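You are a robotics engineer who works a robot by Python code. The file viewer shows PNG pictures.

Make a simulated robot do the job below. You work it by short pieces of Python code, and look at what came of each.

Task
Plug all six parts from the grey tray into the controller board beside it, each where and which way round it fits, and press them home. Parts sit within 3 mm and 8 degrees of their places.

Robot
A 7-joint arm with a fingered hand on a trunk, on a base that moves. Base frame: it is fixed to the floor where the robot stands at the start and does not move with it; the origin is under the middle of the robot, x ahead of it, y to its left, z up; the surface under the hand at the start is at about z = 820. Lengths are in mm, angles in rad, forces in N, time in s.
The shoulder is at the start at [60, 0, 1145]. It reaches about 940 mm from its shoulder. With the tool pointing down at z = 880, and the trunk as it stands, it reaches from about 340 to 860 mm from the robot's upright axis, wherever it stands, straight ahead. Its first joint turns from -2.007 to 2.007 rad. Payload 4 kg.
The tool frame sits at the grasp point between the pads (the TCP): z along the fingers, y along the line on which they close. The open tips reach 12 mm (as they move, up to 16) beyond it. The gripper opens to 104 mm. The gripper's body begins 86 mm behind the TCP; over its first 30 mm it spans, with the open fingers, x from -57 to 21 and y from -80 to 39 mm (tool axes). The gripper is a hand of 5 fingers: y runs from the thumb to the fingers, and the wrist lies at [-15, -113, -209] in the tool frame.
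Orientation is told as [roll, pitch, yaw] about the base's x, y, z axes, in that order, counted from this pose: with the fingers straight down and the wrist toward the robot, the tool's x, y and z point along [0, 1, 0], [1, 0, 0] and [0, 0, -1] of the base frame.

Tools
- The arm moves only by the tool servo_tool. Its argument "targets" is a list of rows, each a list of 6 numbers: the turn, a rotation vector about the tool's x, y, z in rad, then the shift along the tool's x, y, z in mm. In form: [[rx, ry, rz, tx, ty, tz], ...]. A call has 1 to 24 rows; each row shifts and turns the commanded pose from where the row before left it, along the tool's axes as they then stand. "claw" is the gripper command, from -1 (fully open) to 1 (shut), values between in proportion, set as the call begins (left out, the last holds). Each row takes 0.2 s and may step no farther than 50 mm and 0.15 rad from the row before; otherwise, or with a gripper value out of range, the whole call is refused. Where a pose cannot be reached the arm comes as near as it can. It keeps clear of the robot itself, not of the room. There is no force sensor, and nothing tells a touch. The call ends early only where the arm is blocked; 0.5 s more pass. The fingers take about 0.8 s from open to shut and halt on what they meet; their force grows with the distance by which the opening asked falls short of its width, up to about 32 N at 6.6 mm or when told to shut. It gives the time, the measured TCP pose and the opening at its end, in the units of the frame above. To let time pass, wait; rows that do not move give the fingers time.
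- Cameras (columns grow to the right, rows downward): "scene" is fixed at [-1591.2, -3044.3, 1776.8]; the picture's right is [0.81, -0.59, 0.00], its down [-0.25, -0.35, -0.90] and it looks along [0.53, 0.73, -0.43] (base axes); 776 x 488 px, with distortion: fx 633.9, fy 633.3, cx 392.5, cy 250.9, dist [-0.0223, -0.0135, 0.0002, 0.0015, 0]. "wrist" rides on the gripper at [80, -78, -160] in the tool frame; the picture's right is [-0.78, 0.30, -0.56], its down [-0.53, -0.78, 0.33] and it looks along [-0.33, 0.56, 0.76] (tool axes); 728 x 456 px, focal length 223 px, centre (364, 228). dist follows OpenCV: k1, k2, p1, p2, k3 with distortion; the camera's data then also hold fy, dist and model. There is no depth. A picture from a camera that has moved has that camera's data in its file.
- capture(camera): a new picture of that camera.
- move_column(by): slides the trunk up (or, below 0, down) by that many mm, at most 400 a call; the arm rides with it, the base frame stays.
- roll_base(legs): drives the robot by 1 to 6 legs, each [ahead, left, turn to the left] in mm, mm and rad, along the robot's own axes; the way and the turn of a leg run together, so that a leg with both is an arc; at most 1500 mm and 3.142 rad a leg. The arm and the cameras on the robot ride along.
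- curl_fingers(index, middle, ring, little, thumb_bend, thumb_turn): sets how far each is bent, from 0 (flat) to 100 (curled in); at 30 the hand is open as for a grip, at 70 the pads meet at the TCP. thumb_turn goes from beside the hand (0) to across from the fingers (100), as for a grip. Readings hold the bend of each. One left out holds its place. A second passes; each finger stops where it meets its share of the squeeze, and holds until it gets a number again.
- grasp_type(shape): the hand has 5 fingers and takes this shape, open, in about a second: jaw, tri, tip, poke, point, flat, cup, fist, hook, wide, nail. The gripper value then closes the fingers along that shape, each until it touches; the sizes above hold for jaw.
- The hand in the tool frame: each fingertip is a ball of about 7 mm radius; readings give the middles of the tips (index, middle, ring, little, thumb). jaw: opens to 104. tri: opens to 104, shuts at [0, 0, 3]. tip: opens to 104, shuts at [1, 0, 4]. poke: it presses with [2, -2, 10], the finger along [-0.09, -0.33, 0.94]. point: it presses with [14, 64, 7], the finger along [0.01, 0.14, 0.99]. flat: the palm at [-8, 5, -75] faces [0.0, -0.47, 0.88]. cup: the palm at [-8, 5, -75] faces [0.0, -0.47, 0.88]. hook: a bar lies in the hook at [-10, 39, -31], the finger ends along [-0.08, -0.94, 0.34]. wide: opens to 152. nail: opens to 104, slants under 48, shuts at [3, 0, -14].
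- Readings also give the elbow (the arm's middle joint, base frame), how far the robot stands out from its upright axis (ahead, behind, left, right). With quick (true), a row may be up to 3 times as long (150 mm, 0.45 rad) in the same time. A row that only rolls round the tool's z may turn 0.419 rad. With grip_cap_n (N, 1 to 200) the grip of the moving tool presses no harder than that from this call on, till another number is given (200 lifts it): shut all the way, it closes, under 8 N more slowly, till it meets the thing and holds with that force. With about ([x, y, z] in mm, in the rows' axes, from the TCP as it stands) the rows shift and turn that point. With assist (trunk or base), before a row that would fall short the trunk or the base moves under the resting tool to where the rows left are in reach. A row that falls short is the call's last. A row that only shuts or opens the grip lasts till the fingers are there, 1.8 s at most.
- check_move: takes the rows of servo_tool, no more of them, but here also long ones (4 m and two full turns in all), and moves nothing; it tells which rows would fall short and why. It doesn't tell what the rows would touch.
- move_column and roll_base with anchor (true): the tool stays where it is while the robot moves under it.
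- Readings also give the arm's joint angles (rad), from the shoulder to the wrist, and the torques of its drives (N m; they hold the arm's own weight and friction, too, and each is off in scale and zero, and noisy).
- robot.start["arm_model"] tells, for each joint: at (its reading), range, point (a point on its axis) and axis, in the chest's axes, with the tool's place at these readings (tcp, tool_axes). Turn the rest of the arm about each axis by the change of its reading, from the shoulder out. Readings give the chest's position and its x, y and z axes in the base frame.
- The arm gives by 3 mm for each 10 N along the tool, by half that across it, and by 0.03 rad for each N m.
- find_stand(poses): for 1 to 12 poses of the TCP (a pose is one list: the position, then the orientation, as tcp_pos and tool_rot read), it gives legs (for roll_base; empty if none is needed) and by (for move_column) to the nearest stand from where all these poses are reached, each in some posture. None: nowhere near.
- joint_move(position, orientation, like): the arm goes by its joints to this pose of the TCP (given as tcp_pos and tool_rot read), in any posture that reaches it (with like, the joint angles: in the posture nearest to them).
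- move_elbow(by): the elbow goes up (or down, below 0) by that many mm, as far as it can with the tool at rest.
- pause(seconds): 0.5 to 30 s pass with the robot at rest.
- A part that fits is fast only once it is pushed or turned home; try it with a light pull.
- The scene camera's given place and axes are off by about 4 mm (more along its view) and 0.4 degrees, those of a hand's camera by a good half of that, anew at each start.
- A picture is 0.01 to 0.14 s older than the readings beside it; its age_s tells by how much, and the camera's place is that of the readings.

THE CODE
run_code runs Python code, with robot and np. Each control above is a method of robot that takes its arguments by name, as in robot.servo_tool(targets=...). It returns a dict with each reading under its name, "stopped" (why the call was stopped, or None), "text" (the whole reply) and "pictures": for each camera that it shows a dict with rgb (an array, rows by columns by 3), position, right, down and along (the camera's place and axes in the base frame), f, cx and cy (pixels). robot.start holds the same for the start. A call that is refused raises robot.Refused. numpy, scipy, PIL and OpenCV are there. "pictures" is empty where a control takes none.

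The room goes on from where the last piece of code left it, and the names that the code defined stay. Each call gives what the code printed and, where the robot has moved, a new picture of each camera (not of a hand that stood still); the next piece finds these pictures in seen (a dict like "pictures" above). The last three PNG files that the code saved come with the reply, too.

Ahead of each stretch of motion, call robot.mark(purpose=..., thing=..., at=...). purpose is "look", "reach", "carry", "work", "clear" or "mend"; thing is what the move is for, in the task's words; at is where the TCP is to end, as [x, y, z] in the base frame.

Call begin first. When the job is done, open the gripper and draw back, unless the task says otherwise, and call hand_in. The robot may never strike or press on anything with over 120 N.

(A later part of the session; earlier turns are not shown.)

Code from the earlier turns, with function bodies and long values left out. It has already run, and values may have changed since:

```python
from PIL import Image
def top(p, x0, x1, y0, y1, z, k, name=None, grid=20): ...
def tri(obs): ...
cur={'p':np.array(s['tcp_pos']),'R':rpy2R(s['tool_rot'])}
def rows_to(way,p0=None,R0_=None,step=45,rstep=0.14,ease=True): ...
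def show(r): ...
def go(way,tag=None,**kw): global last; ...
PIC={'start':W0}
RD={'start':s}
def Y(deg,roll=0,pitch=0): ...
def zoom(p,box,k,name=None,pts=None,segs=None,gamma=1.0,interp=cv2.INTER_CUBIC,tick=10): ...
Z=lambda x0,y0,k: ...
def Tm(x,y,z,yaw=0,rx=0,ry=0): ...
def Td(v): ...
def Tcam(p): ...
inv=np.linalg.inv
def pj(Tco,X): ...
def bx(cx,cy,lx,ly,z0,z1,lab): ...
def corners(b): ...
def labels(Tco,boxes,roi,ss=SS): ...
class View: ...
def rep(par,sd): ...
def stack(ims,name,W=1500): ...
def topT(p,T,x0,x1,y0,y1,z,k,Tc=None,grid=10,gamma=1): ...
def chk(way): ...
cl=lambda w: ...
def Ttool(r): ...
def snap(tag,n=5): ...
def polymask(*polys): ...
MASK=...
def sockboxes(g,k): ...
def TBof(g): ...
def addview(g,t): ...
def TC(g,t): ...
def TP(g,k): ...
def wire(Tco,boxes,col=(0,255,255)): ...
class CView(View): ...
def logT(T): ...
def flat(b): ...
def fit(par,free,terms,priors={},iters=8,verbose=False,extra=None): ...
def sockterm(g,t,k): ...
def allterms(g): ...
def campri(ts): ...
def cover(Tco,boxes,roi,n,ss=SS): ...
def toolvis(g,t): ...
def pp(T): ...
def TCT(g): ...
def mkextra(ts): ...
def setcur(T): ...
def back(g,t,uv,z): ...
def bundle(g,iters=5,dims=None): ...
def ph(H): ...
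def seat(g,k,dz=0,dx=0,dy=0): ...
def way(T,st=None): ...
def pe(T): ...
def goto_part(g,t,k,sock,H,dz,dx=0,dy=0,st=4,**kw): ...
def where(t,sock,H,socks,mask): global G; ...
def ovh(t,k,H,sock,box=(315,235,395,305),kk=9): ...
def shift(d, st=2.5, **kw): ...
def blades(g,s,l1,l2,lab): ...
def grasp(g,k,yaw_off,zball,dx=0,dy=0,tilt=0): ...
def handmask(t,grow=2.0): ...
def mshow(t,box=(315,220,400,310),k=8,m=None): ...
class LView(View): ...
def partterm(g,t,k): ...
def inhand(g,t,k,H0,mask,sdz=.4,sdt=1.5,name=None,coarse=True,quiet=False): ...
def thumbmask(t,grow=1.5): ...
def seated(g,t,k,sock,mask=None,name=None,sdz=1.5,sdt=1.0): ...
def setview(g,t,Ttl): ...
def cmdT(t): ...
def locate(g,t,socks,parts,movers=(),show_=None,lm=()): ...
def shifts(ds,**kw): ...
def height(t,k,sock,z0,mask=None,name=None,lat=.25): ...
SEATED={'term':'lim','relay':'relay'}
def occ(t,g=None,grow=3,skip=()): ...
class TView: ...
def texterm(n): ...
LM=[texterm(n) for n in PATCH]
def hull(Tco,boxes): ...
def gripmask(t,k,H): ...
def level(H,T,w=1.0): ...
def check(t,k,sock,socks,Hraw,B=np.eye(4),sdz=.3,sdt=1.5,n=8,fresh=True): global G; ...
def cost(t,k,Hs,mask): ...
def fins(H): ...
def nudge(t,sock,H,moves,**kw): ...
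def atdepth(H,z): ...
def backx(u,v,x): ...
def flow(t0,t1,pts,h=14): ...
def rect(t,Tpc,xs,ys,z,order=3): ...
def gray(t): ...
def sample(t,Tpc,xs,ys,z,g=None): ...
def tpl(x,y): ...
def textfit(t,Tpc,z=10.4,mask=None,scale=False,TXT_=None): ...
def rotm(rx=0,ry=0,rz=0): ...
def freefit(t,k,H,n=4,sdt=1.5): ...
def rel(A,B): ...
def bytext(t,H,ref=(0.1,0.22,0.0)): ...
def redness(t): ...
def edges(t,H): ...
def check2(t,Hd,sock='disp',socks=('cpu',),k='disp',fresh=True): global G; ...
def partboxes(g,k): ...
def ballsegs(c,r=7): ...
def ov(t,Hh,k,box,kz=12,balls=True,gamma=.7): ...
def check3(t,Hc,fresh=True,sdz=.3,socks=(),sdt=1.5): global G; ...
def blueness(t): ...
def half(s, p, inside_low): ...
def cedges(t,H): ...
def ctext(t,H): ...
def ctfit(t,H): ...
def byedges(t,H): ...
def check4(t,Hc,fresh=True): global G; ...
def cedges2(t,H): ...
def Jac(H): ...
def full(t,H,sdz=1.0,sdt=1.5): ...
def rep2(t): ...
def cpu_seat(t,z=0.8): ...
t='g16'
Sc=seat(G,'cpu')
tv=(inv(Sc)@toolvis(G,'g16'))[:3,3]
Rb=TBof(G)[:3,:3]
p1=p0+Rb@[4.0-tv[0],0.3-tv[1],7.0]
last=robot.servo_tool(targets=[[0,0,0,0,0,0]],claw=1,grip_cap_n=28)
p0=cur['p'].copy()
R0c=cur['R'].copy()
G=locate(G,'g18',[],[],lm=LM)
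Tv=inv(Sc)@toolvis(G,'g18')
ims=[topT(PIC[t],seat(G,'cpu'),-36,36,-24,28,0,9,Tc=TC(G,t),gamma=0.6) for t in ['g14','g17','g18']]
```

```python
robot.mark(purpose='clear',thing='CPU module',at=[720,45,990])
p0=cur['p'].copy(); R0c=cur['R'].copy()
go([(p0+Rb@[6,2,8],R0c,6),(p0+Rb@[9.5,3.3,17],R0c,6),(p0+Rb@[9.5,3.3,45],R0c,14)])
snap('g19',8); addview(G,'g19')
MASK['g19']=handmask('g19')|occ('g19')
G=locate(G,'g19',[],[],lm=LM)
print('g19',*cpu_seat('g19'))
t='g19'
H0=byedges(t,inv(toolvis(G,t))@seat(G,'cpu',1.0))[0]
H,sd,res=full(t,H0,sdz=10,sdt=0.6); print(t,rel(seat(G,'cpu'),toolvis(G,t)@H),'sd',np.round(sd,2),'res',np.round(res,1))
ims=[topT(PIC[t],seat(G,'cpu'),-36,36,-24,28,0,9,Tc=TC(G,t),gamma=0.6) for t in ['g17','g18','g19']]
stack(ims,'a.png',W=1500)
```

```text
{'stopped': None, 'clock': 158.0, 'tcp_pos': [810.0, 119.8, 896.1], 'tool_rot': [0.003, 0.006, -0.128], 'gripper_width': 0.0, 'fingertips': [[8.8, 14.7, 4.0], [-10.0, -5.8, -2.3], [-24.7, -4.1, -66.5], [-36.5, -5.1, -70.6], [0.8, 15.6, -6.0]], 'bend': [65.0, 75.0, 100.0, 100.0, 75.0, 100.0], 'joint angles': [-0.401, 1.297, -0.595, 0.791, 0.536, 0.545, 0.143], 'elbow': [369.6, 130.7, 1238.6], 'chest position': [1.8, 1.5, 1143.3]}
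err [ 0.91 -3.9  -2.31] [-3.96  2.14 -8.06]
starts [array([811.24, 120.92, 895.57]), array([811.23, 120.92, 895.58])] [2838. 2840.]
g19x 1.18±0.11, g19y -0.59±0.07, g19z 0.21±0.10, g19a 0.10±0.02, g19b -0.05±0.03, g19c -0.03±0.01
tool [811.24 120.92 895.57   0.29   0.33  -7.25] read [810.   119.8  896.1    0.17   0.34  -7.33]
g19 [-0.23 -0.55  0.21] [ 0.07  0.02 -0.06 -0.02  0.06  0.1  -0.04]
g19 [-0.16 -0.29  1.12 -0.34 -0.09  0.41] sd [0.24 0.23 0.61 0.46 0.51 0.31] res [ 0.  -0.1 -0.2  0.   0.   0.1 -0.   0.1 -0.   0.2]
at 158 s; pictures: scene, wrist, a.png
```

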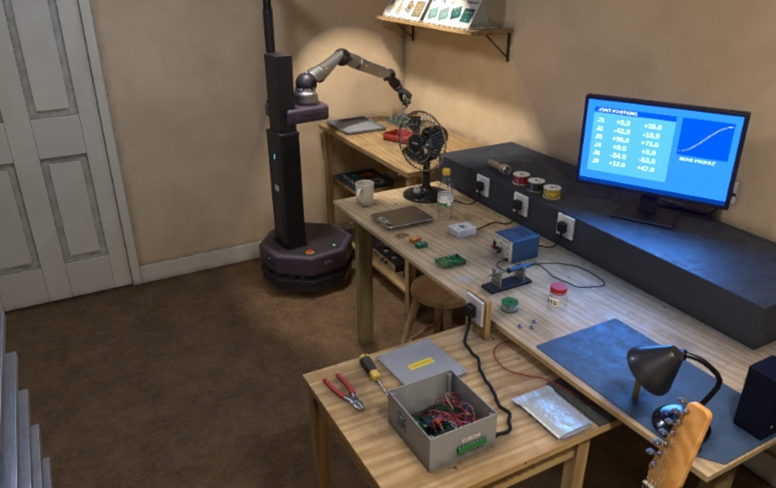

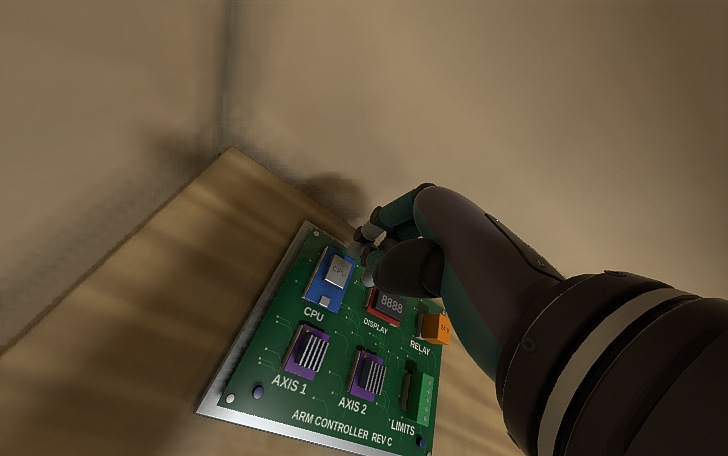

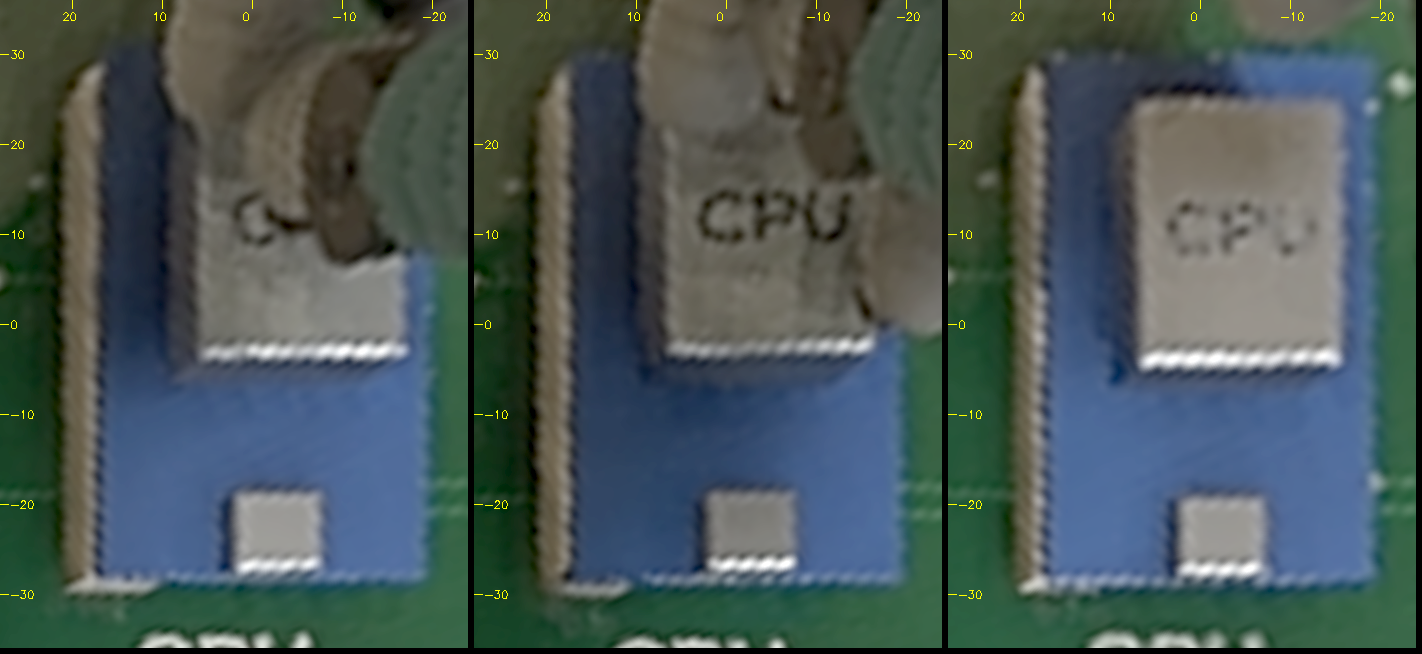

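```python
t='g19'
hm=handmask(t)
for k,s in SEATED.items():
    if k=='cpu': continue
    H=inv(toolvis(G,t))@seat(G,s,0.5)
    for i in range(2): H=inhand(G,t,k,H,hm,sdz=.05,sdt=.3,coarse=False,quiet=True)
    E=rel(seat(G,s),toolvis(G,t)@H); cam=(inv(seat(G,s))@TC(G,t))[:3,3]
    print(k,'at z=0.5:',E,'ray slope per mm up',np.round(-cam[:2]/cam[2],2))
print('disp text',np.round(textfit(t,inv(TC(G,t))@seat(G,'disp',0.5),z=11.2)[0]-[0.1,0.22,0],2))
Image.fromarray(zoom(PIC[t],(215,215,465,456),5,gamma=.7,tick=20)).save('a.png')
```

```text
term at z=0.5: [-0.32 -0.11  0.51  0.14 -0.   -0.11] ray slope per mm up [ 0.04 -1.02]
relay at z=0.5: [ 0.19 -0.38  0.5   0.44  0.33  0.32] ray slope per mm up [ 0.38 -1.05]
drv2 at z=0.5: [ 0.1  -0.19  0.52  0.36 -0.06 -0.91] ray slope per mm up [ 0.04 -0.39]
drv1 at z=0.5: [ 0.18 -0.23  0.51  0.06 -0.   -0.43] ray slope per mm up [ 0.04 -0.7 ]
disp at z=0.5: [-0.16 -0.43  0.5  -0.11 -0.15  1.02] ray slope per mm up [ 0.38 -0.71]
disp text [ 0.14 -0.13  0.69]
at 158 s; pictures: a.png
```

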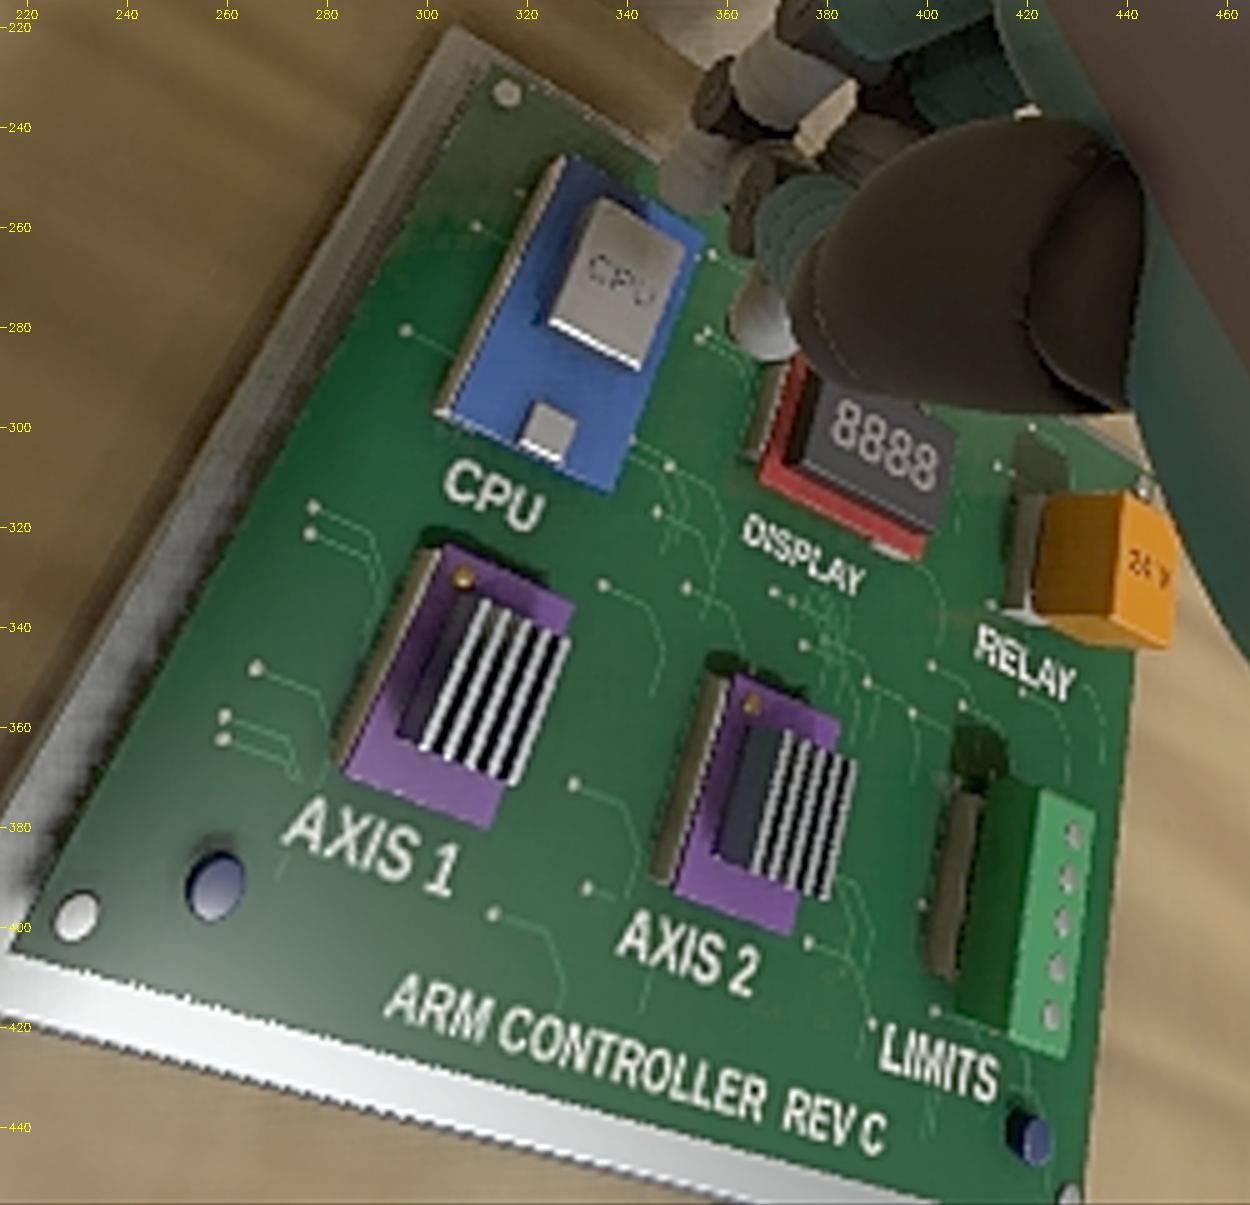

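```python
robot.mark(purpose='clear',thing='controller board',at=[670,60,1000])
go([(np.array([670,60,1000.]),Y(-7.4),36)],claw=-1,grip_cap_n=200)
snap('h1',6); addview(G,'h1')
MASK['h1']=handmask('h1')|occ('h1')
print(last['gripper_width'],last['fingertips'])
stack([zoom(robot.start['pictures']['scene'],(300,80,460,170),6),zoom(robot.capture(camera='scene')['pictures']['scene'],(300,80,460,170),6)],'a.png',W=1000)
Image.fromarray(zoom(PIC['h1'],(200,140,420,340),5,gamma=.7,tick=20)).save('b.png')
```

```text
{'stopped': None, 'clock': 160.3, 'tcp_pos': [672.3, 58.7, 998.6], 'tool_rot': [0.001, 0.0, -0.135], 'gripper_width': 103.7, 'fingertips': [[9.3, 59.4, 3.0], [-8.4, 59.0, 4.5], [-24.7, -7.8, -55.5], [-35.8, -7.6, -62.6], [-0.2, -59.3, 2.0]], 'bend': [30.0, 30.0, 95.0, 96.0, 30.0, 97.0], 'joint angles': [-0.475, 0.737, -0.525, 1.539, 0.49, 0.332, -0.098], 'elbow': [267.5, 107.9, 1403.7], 'chest position': [1.3, 1.3, 1143.3]}
err [ 2.3 -1.3 -1.4] [ 0.99 -0.13 -5.85]
103.7 [[9.3, 59.4, 3.0], [-8.4, 59.0, 4.5], [-24.7, -7.8, -55.5], [-35.8, -7.6, -62.6], [-0.2, -59.3, 2.0]]
at 160 s; pictures: scene, wrist, a.png, b.png
```

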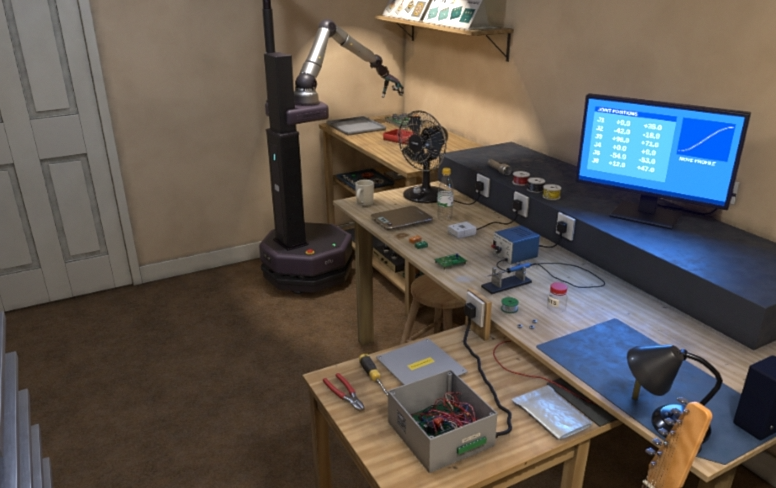

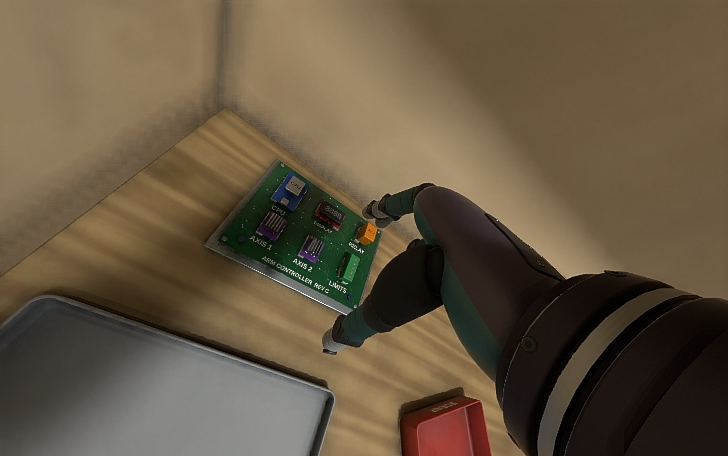

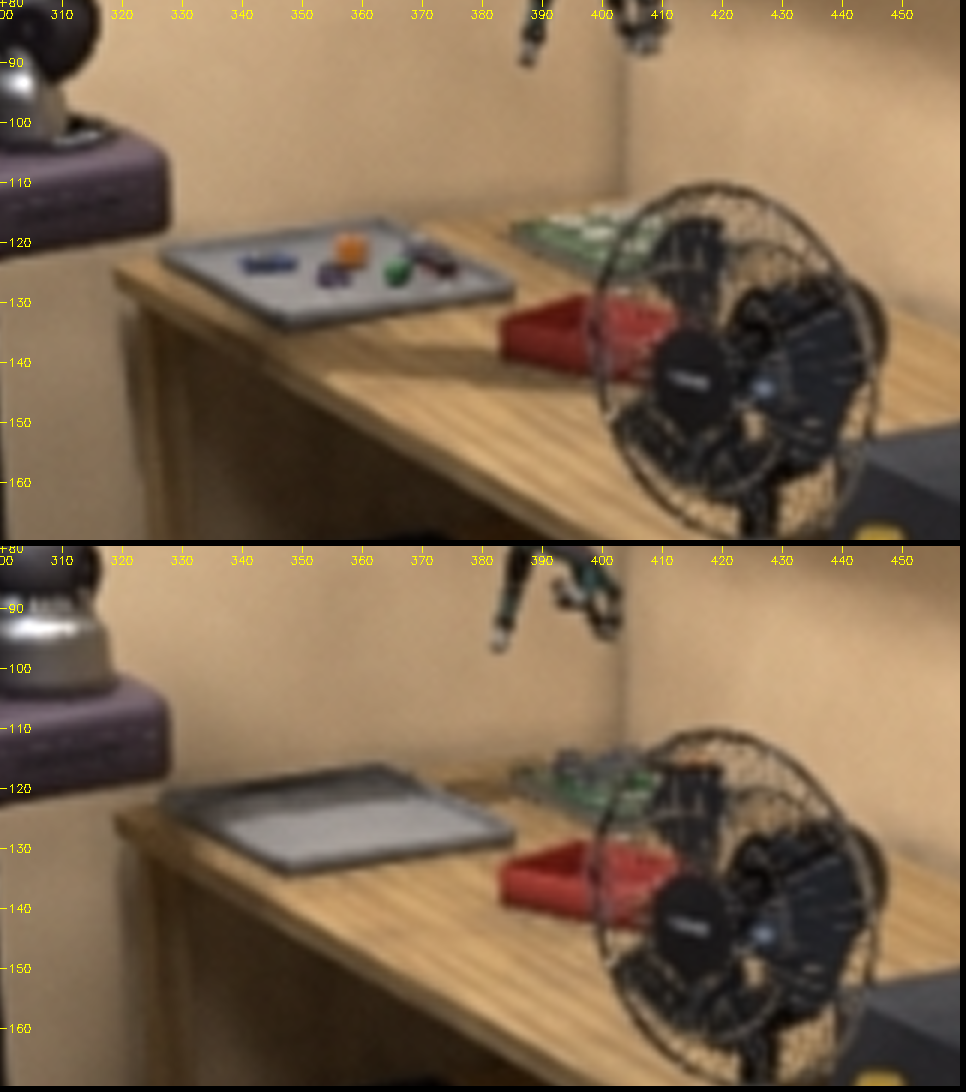

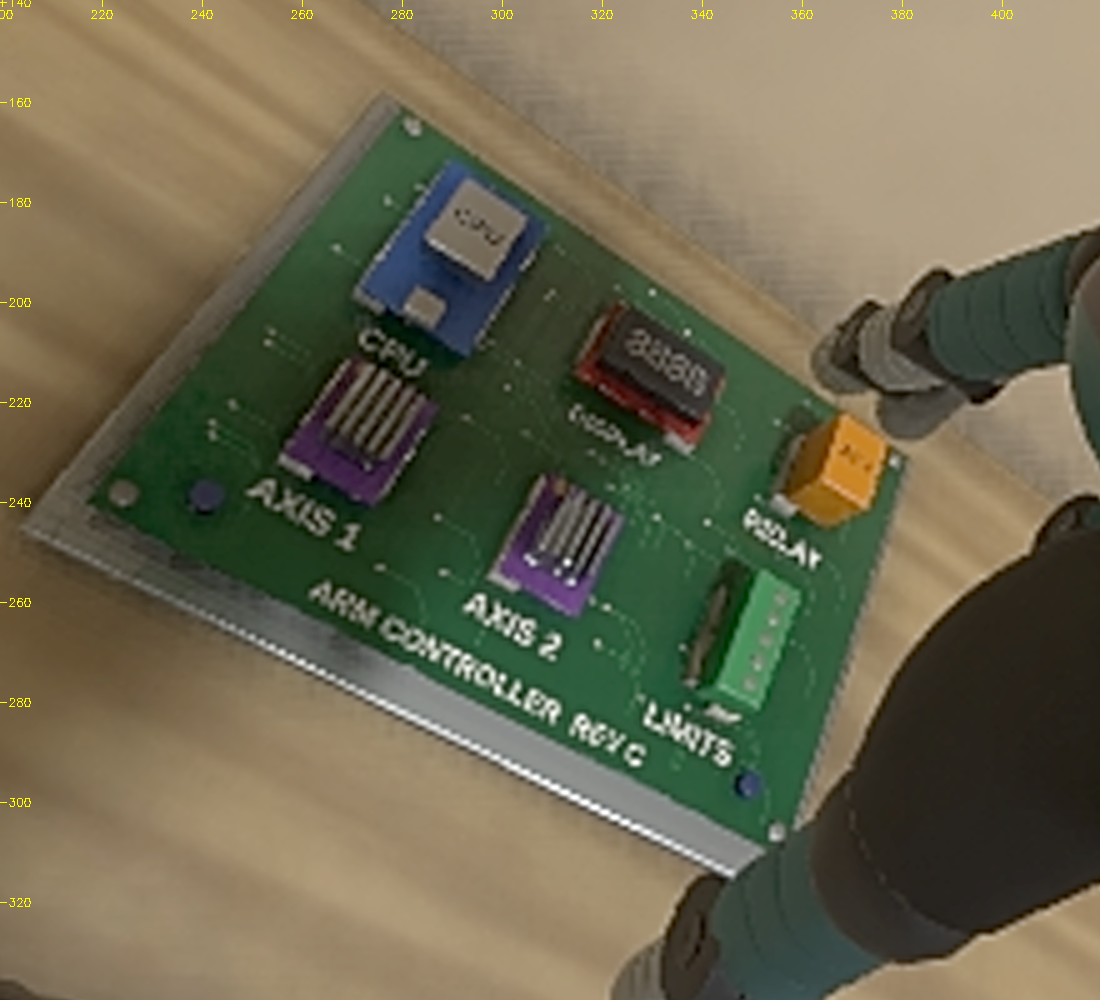

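Request:
hand_in()

```text
Handed in.
```

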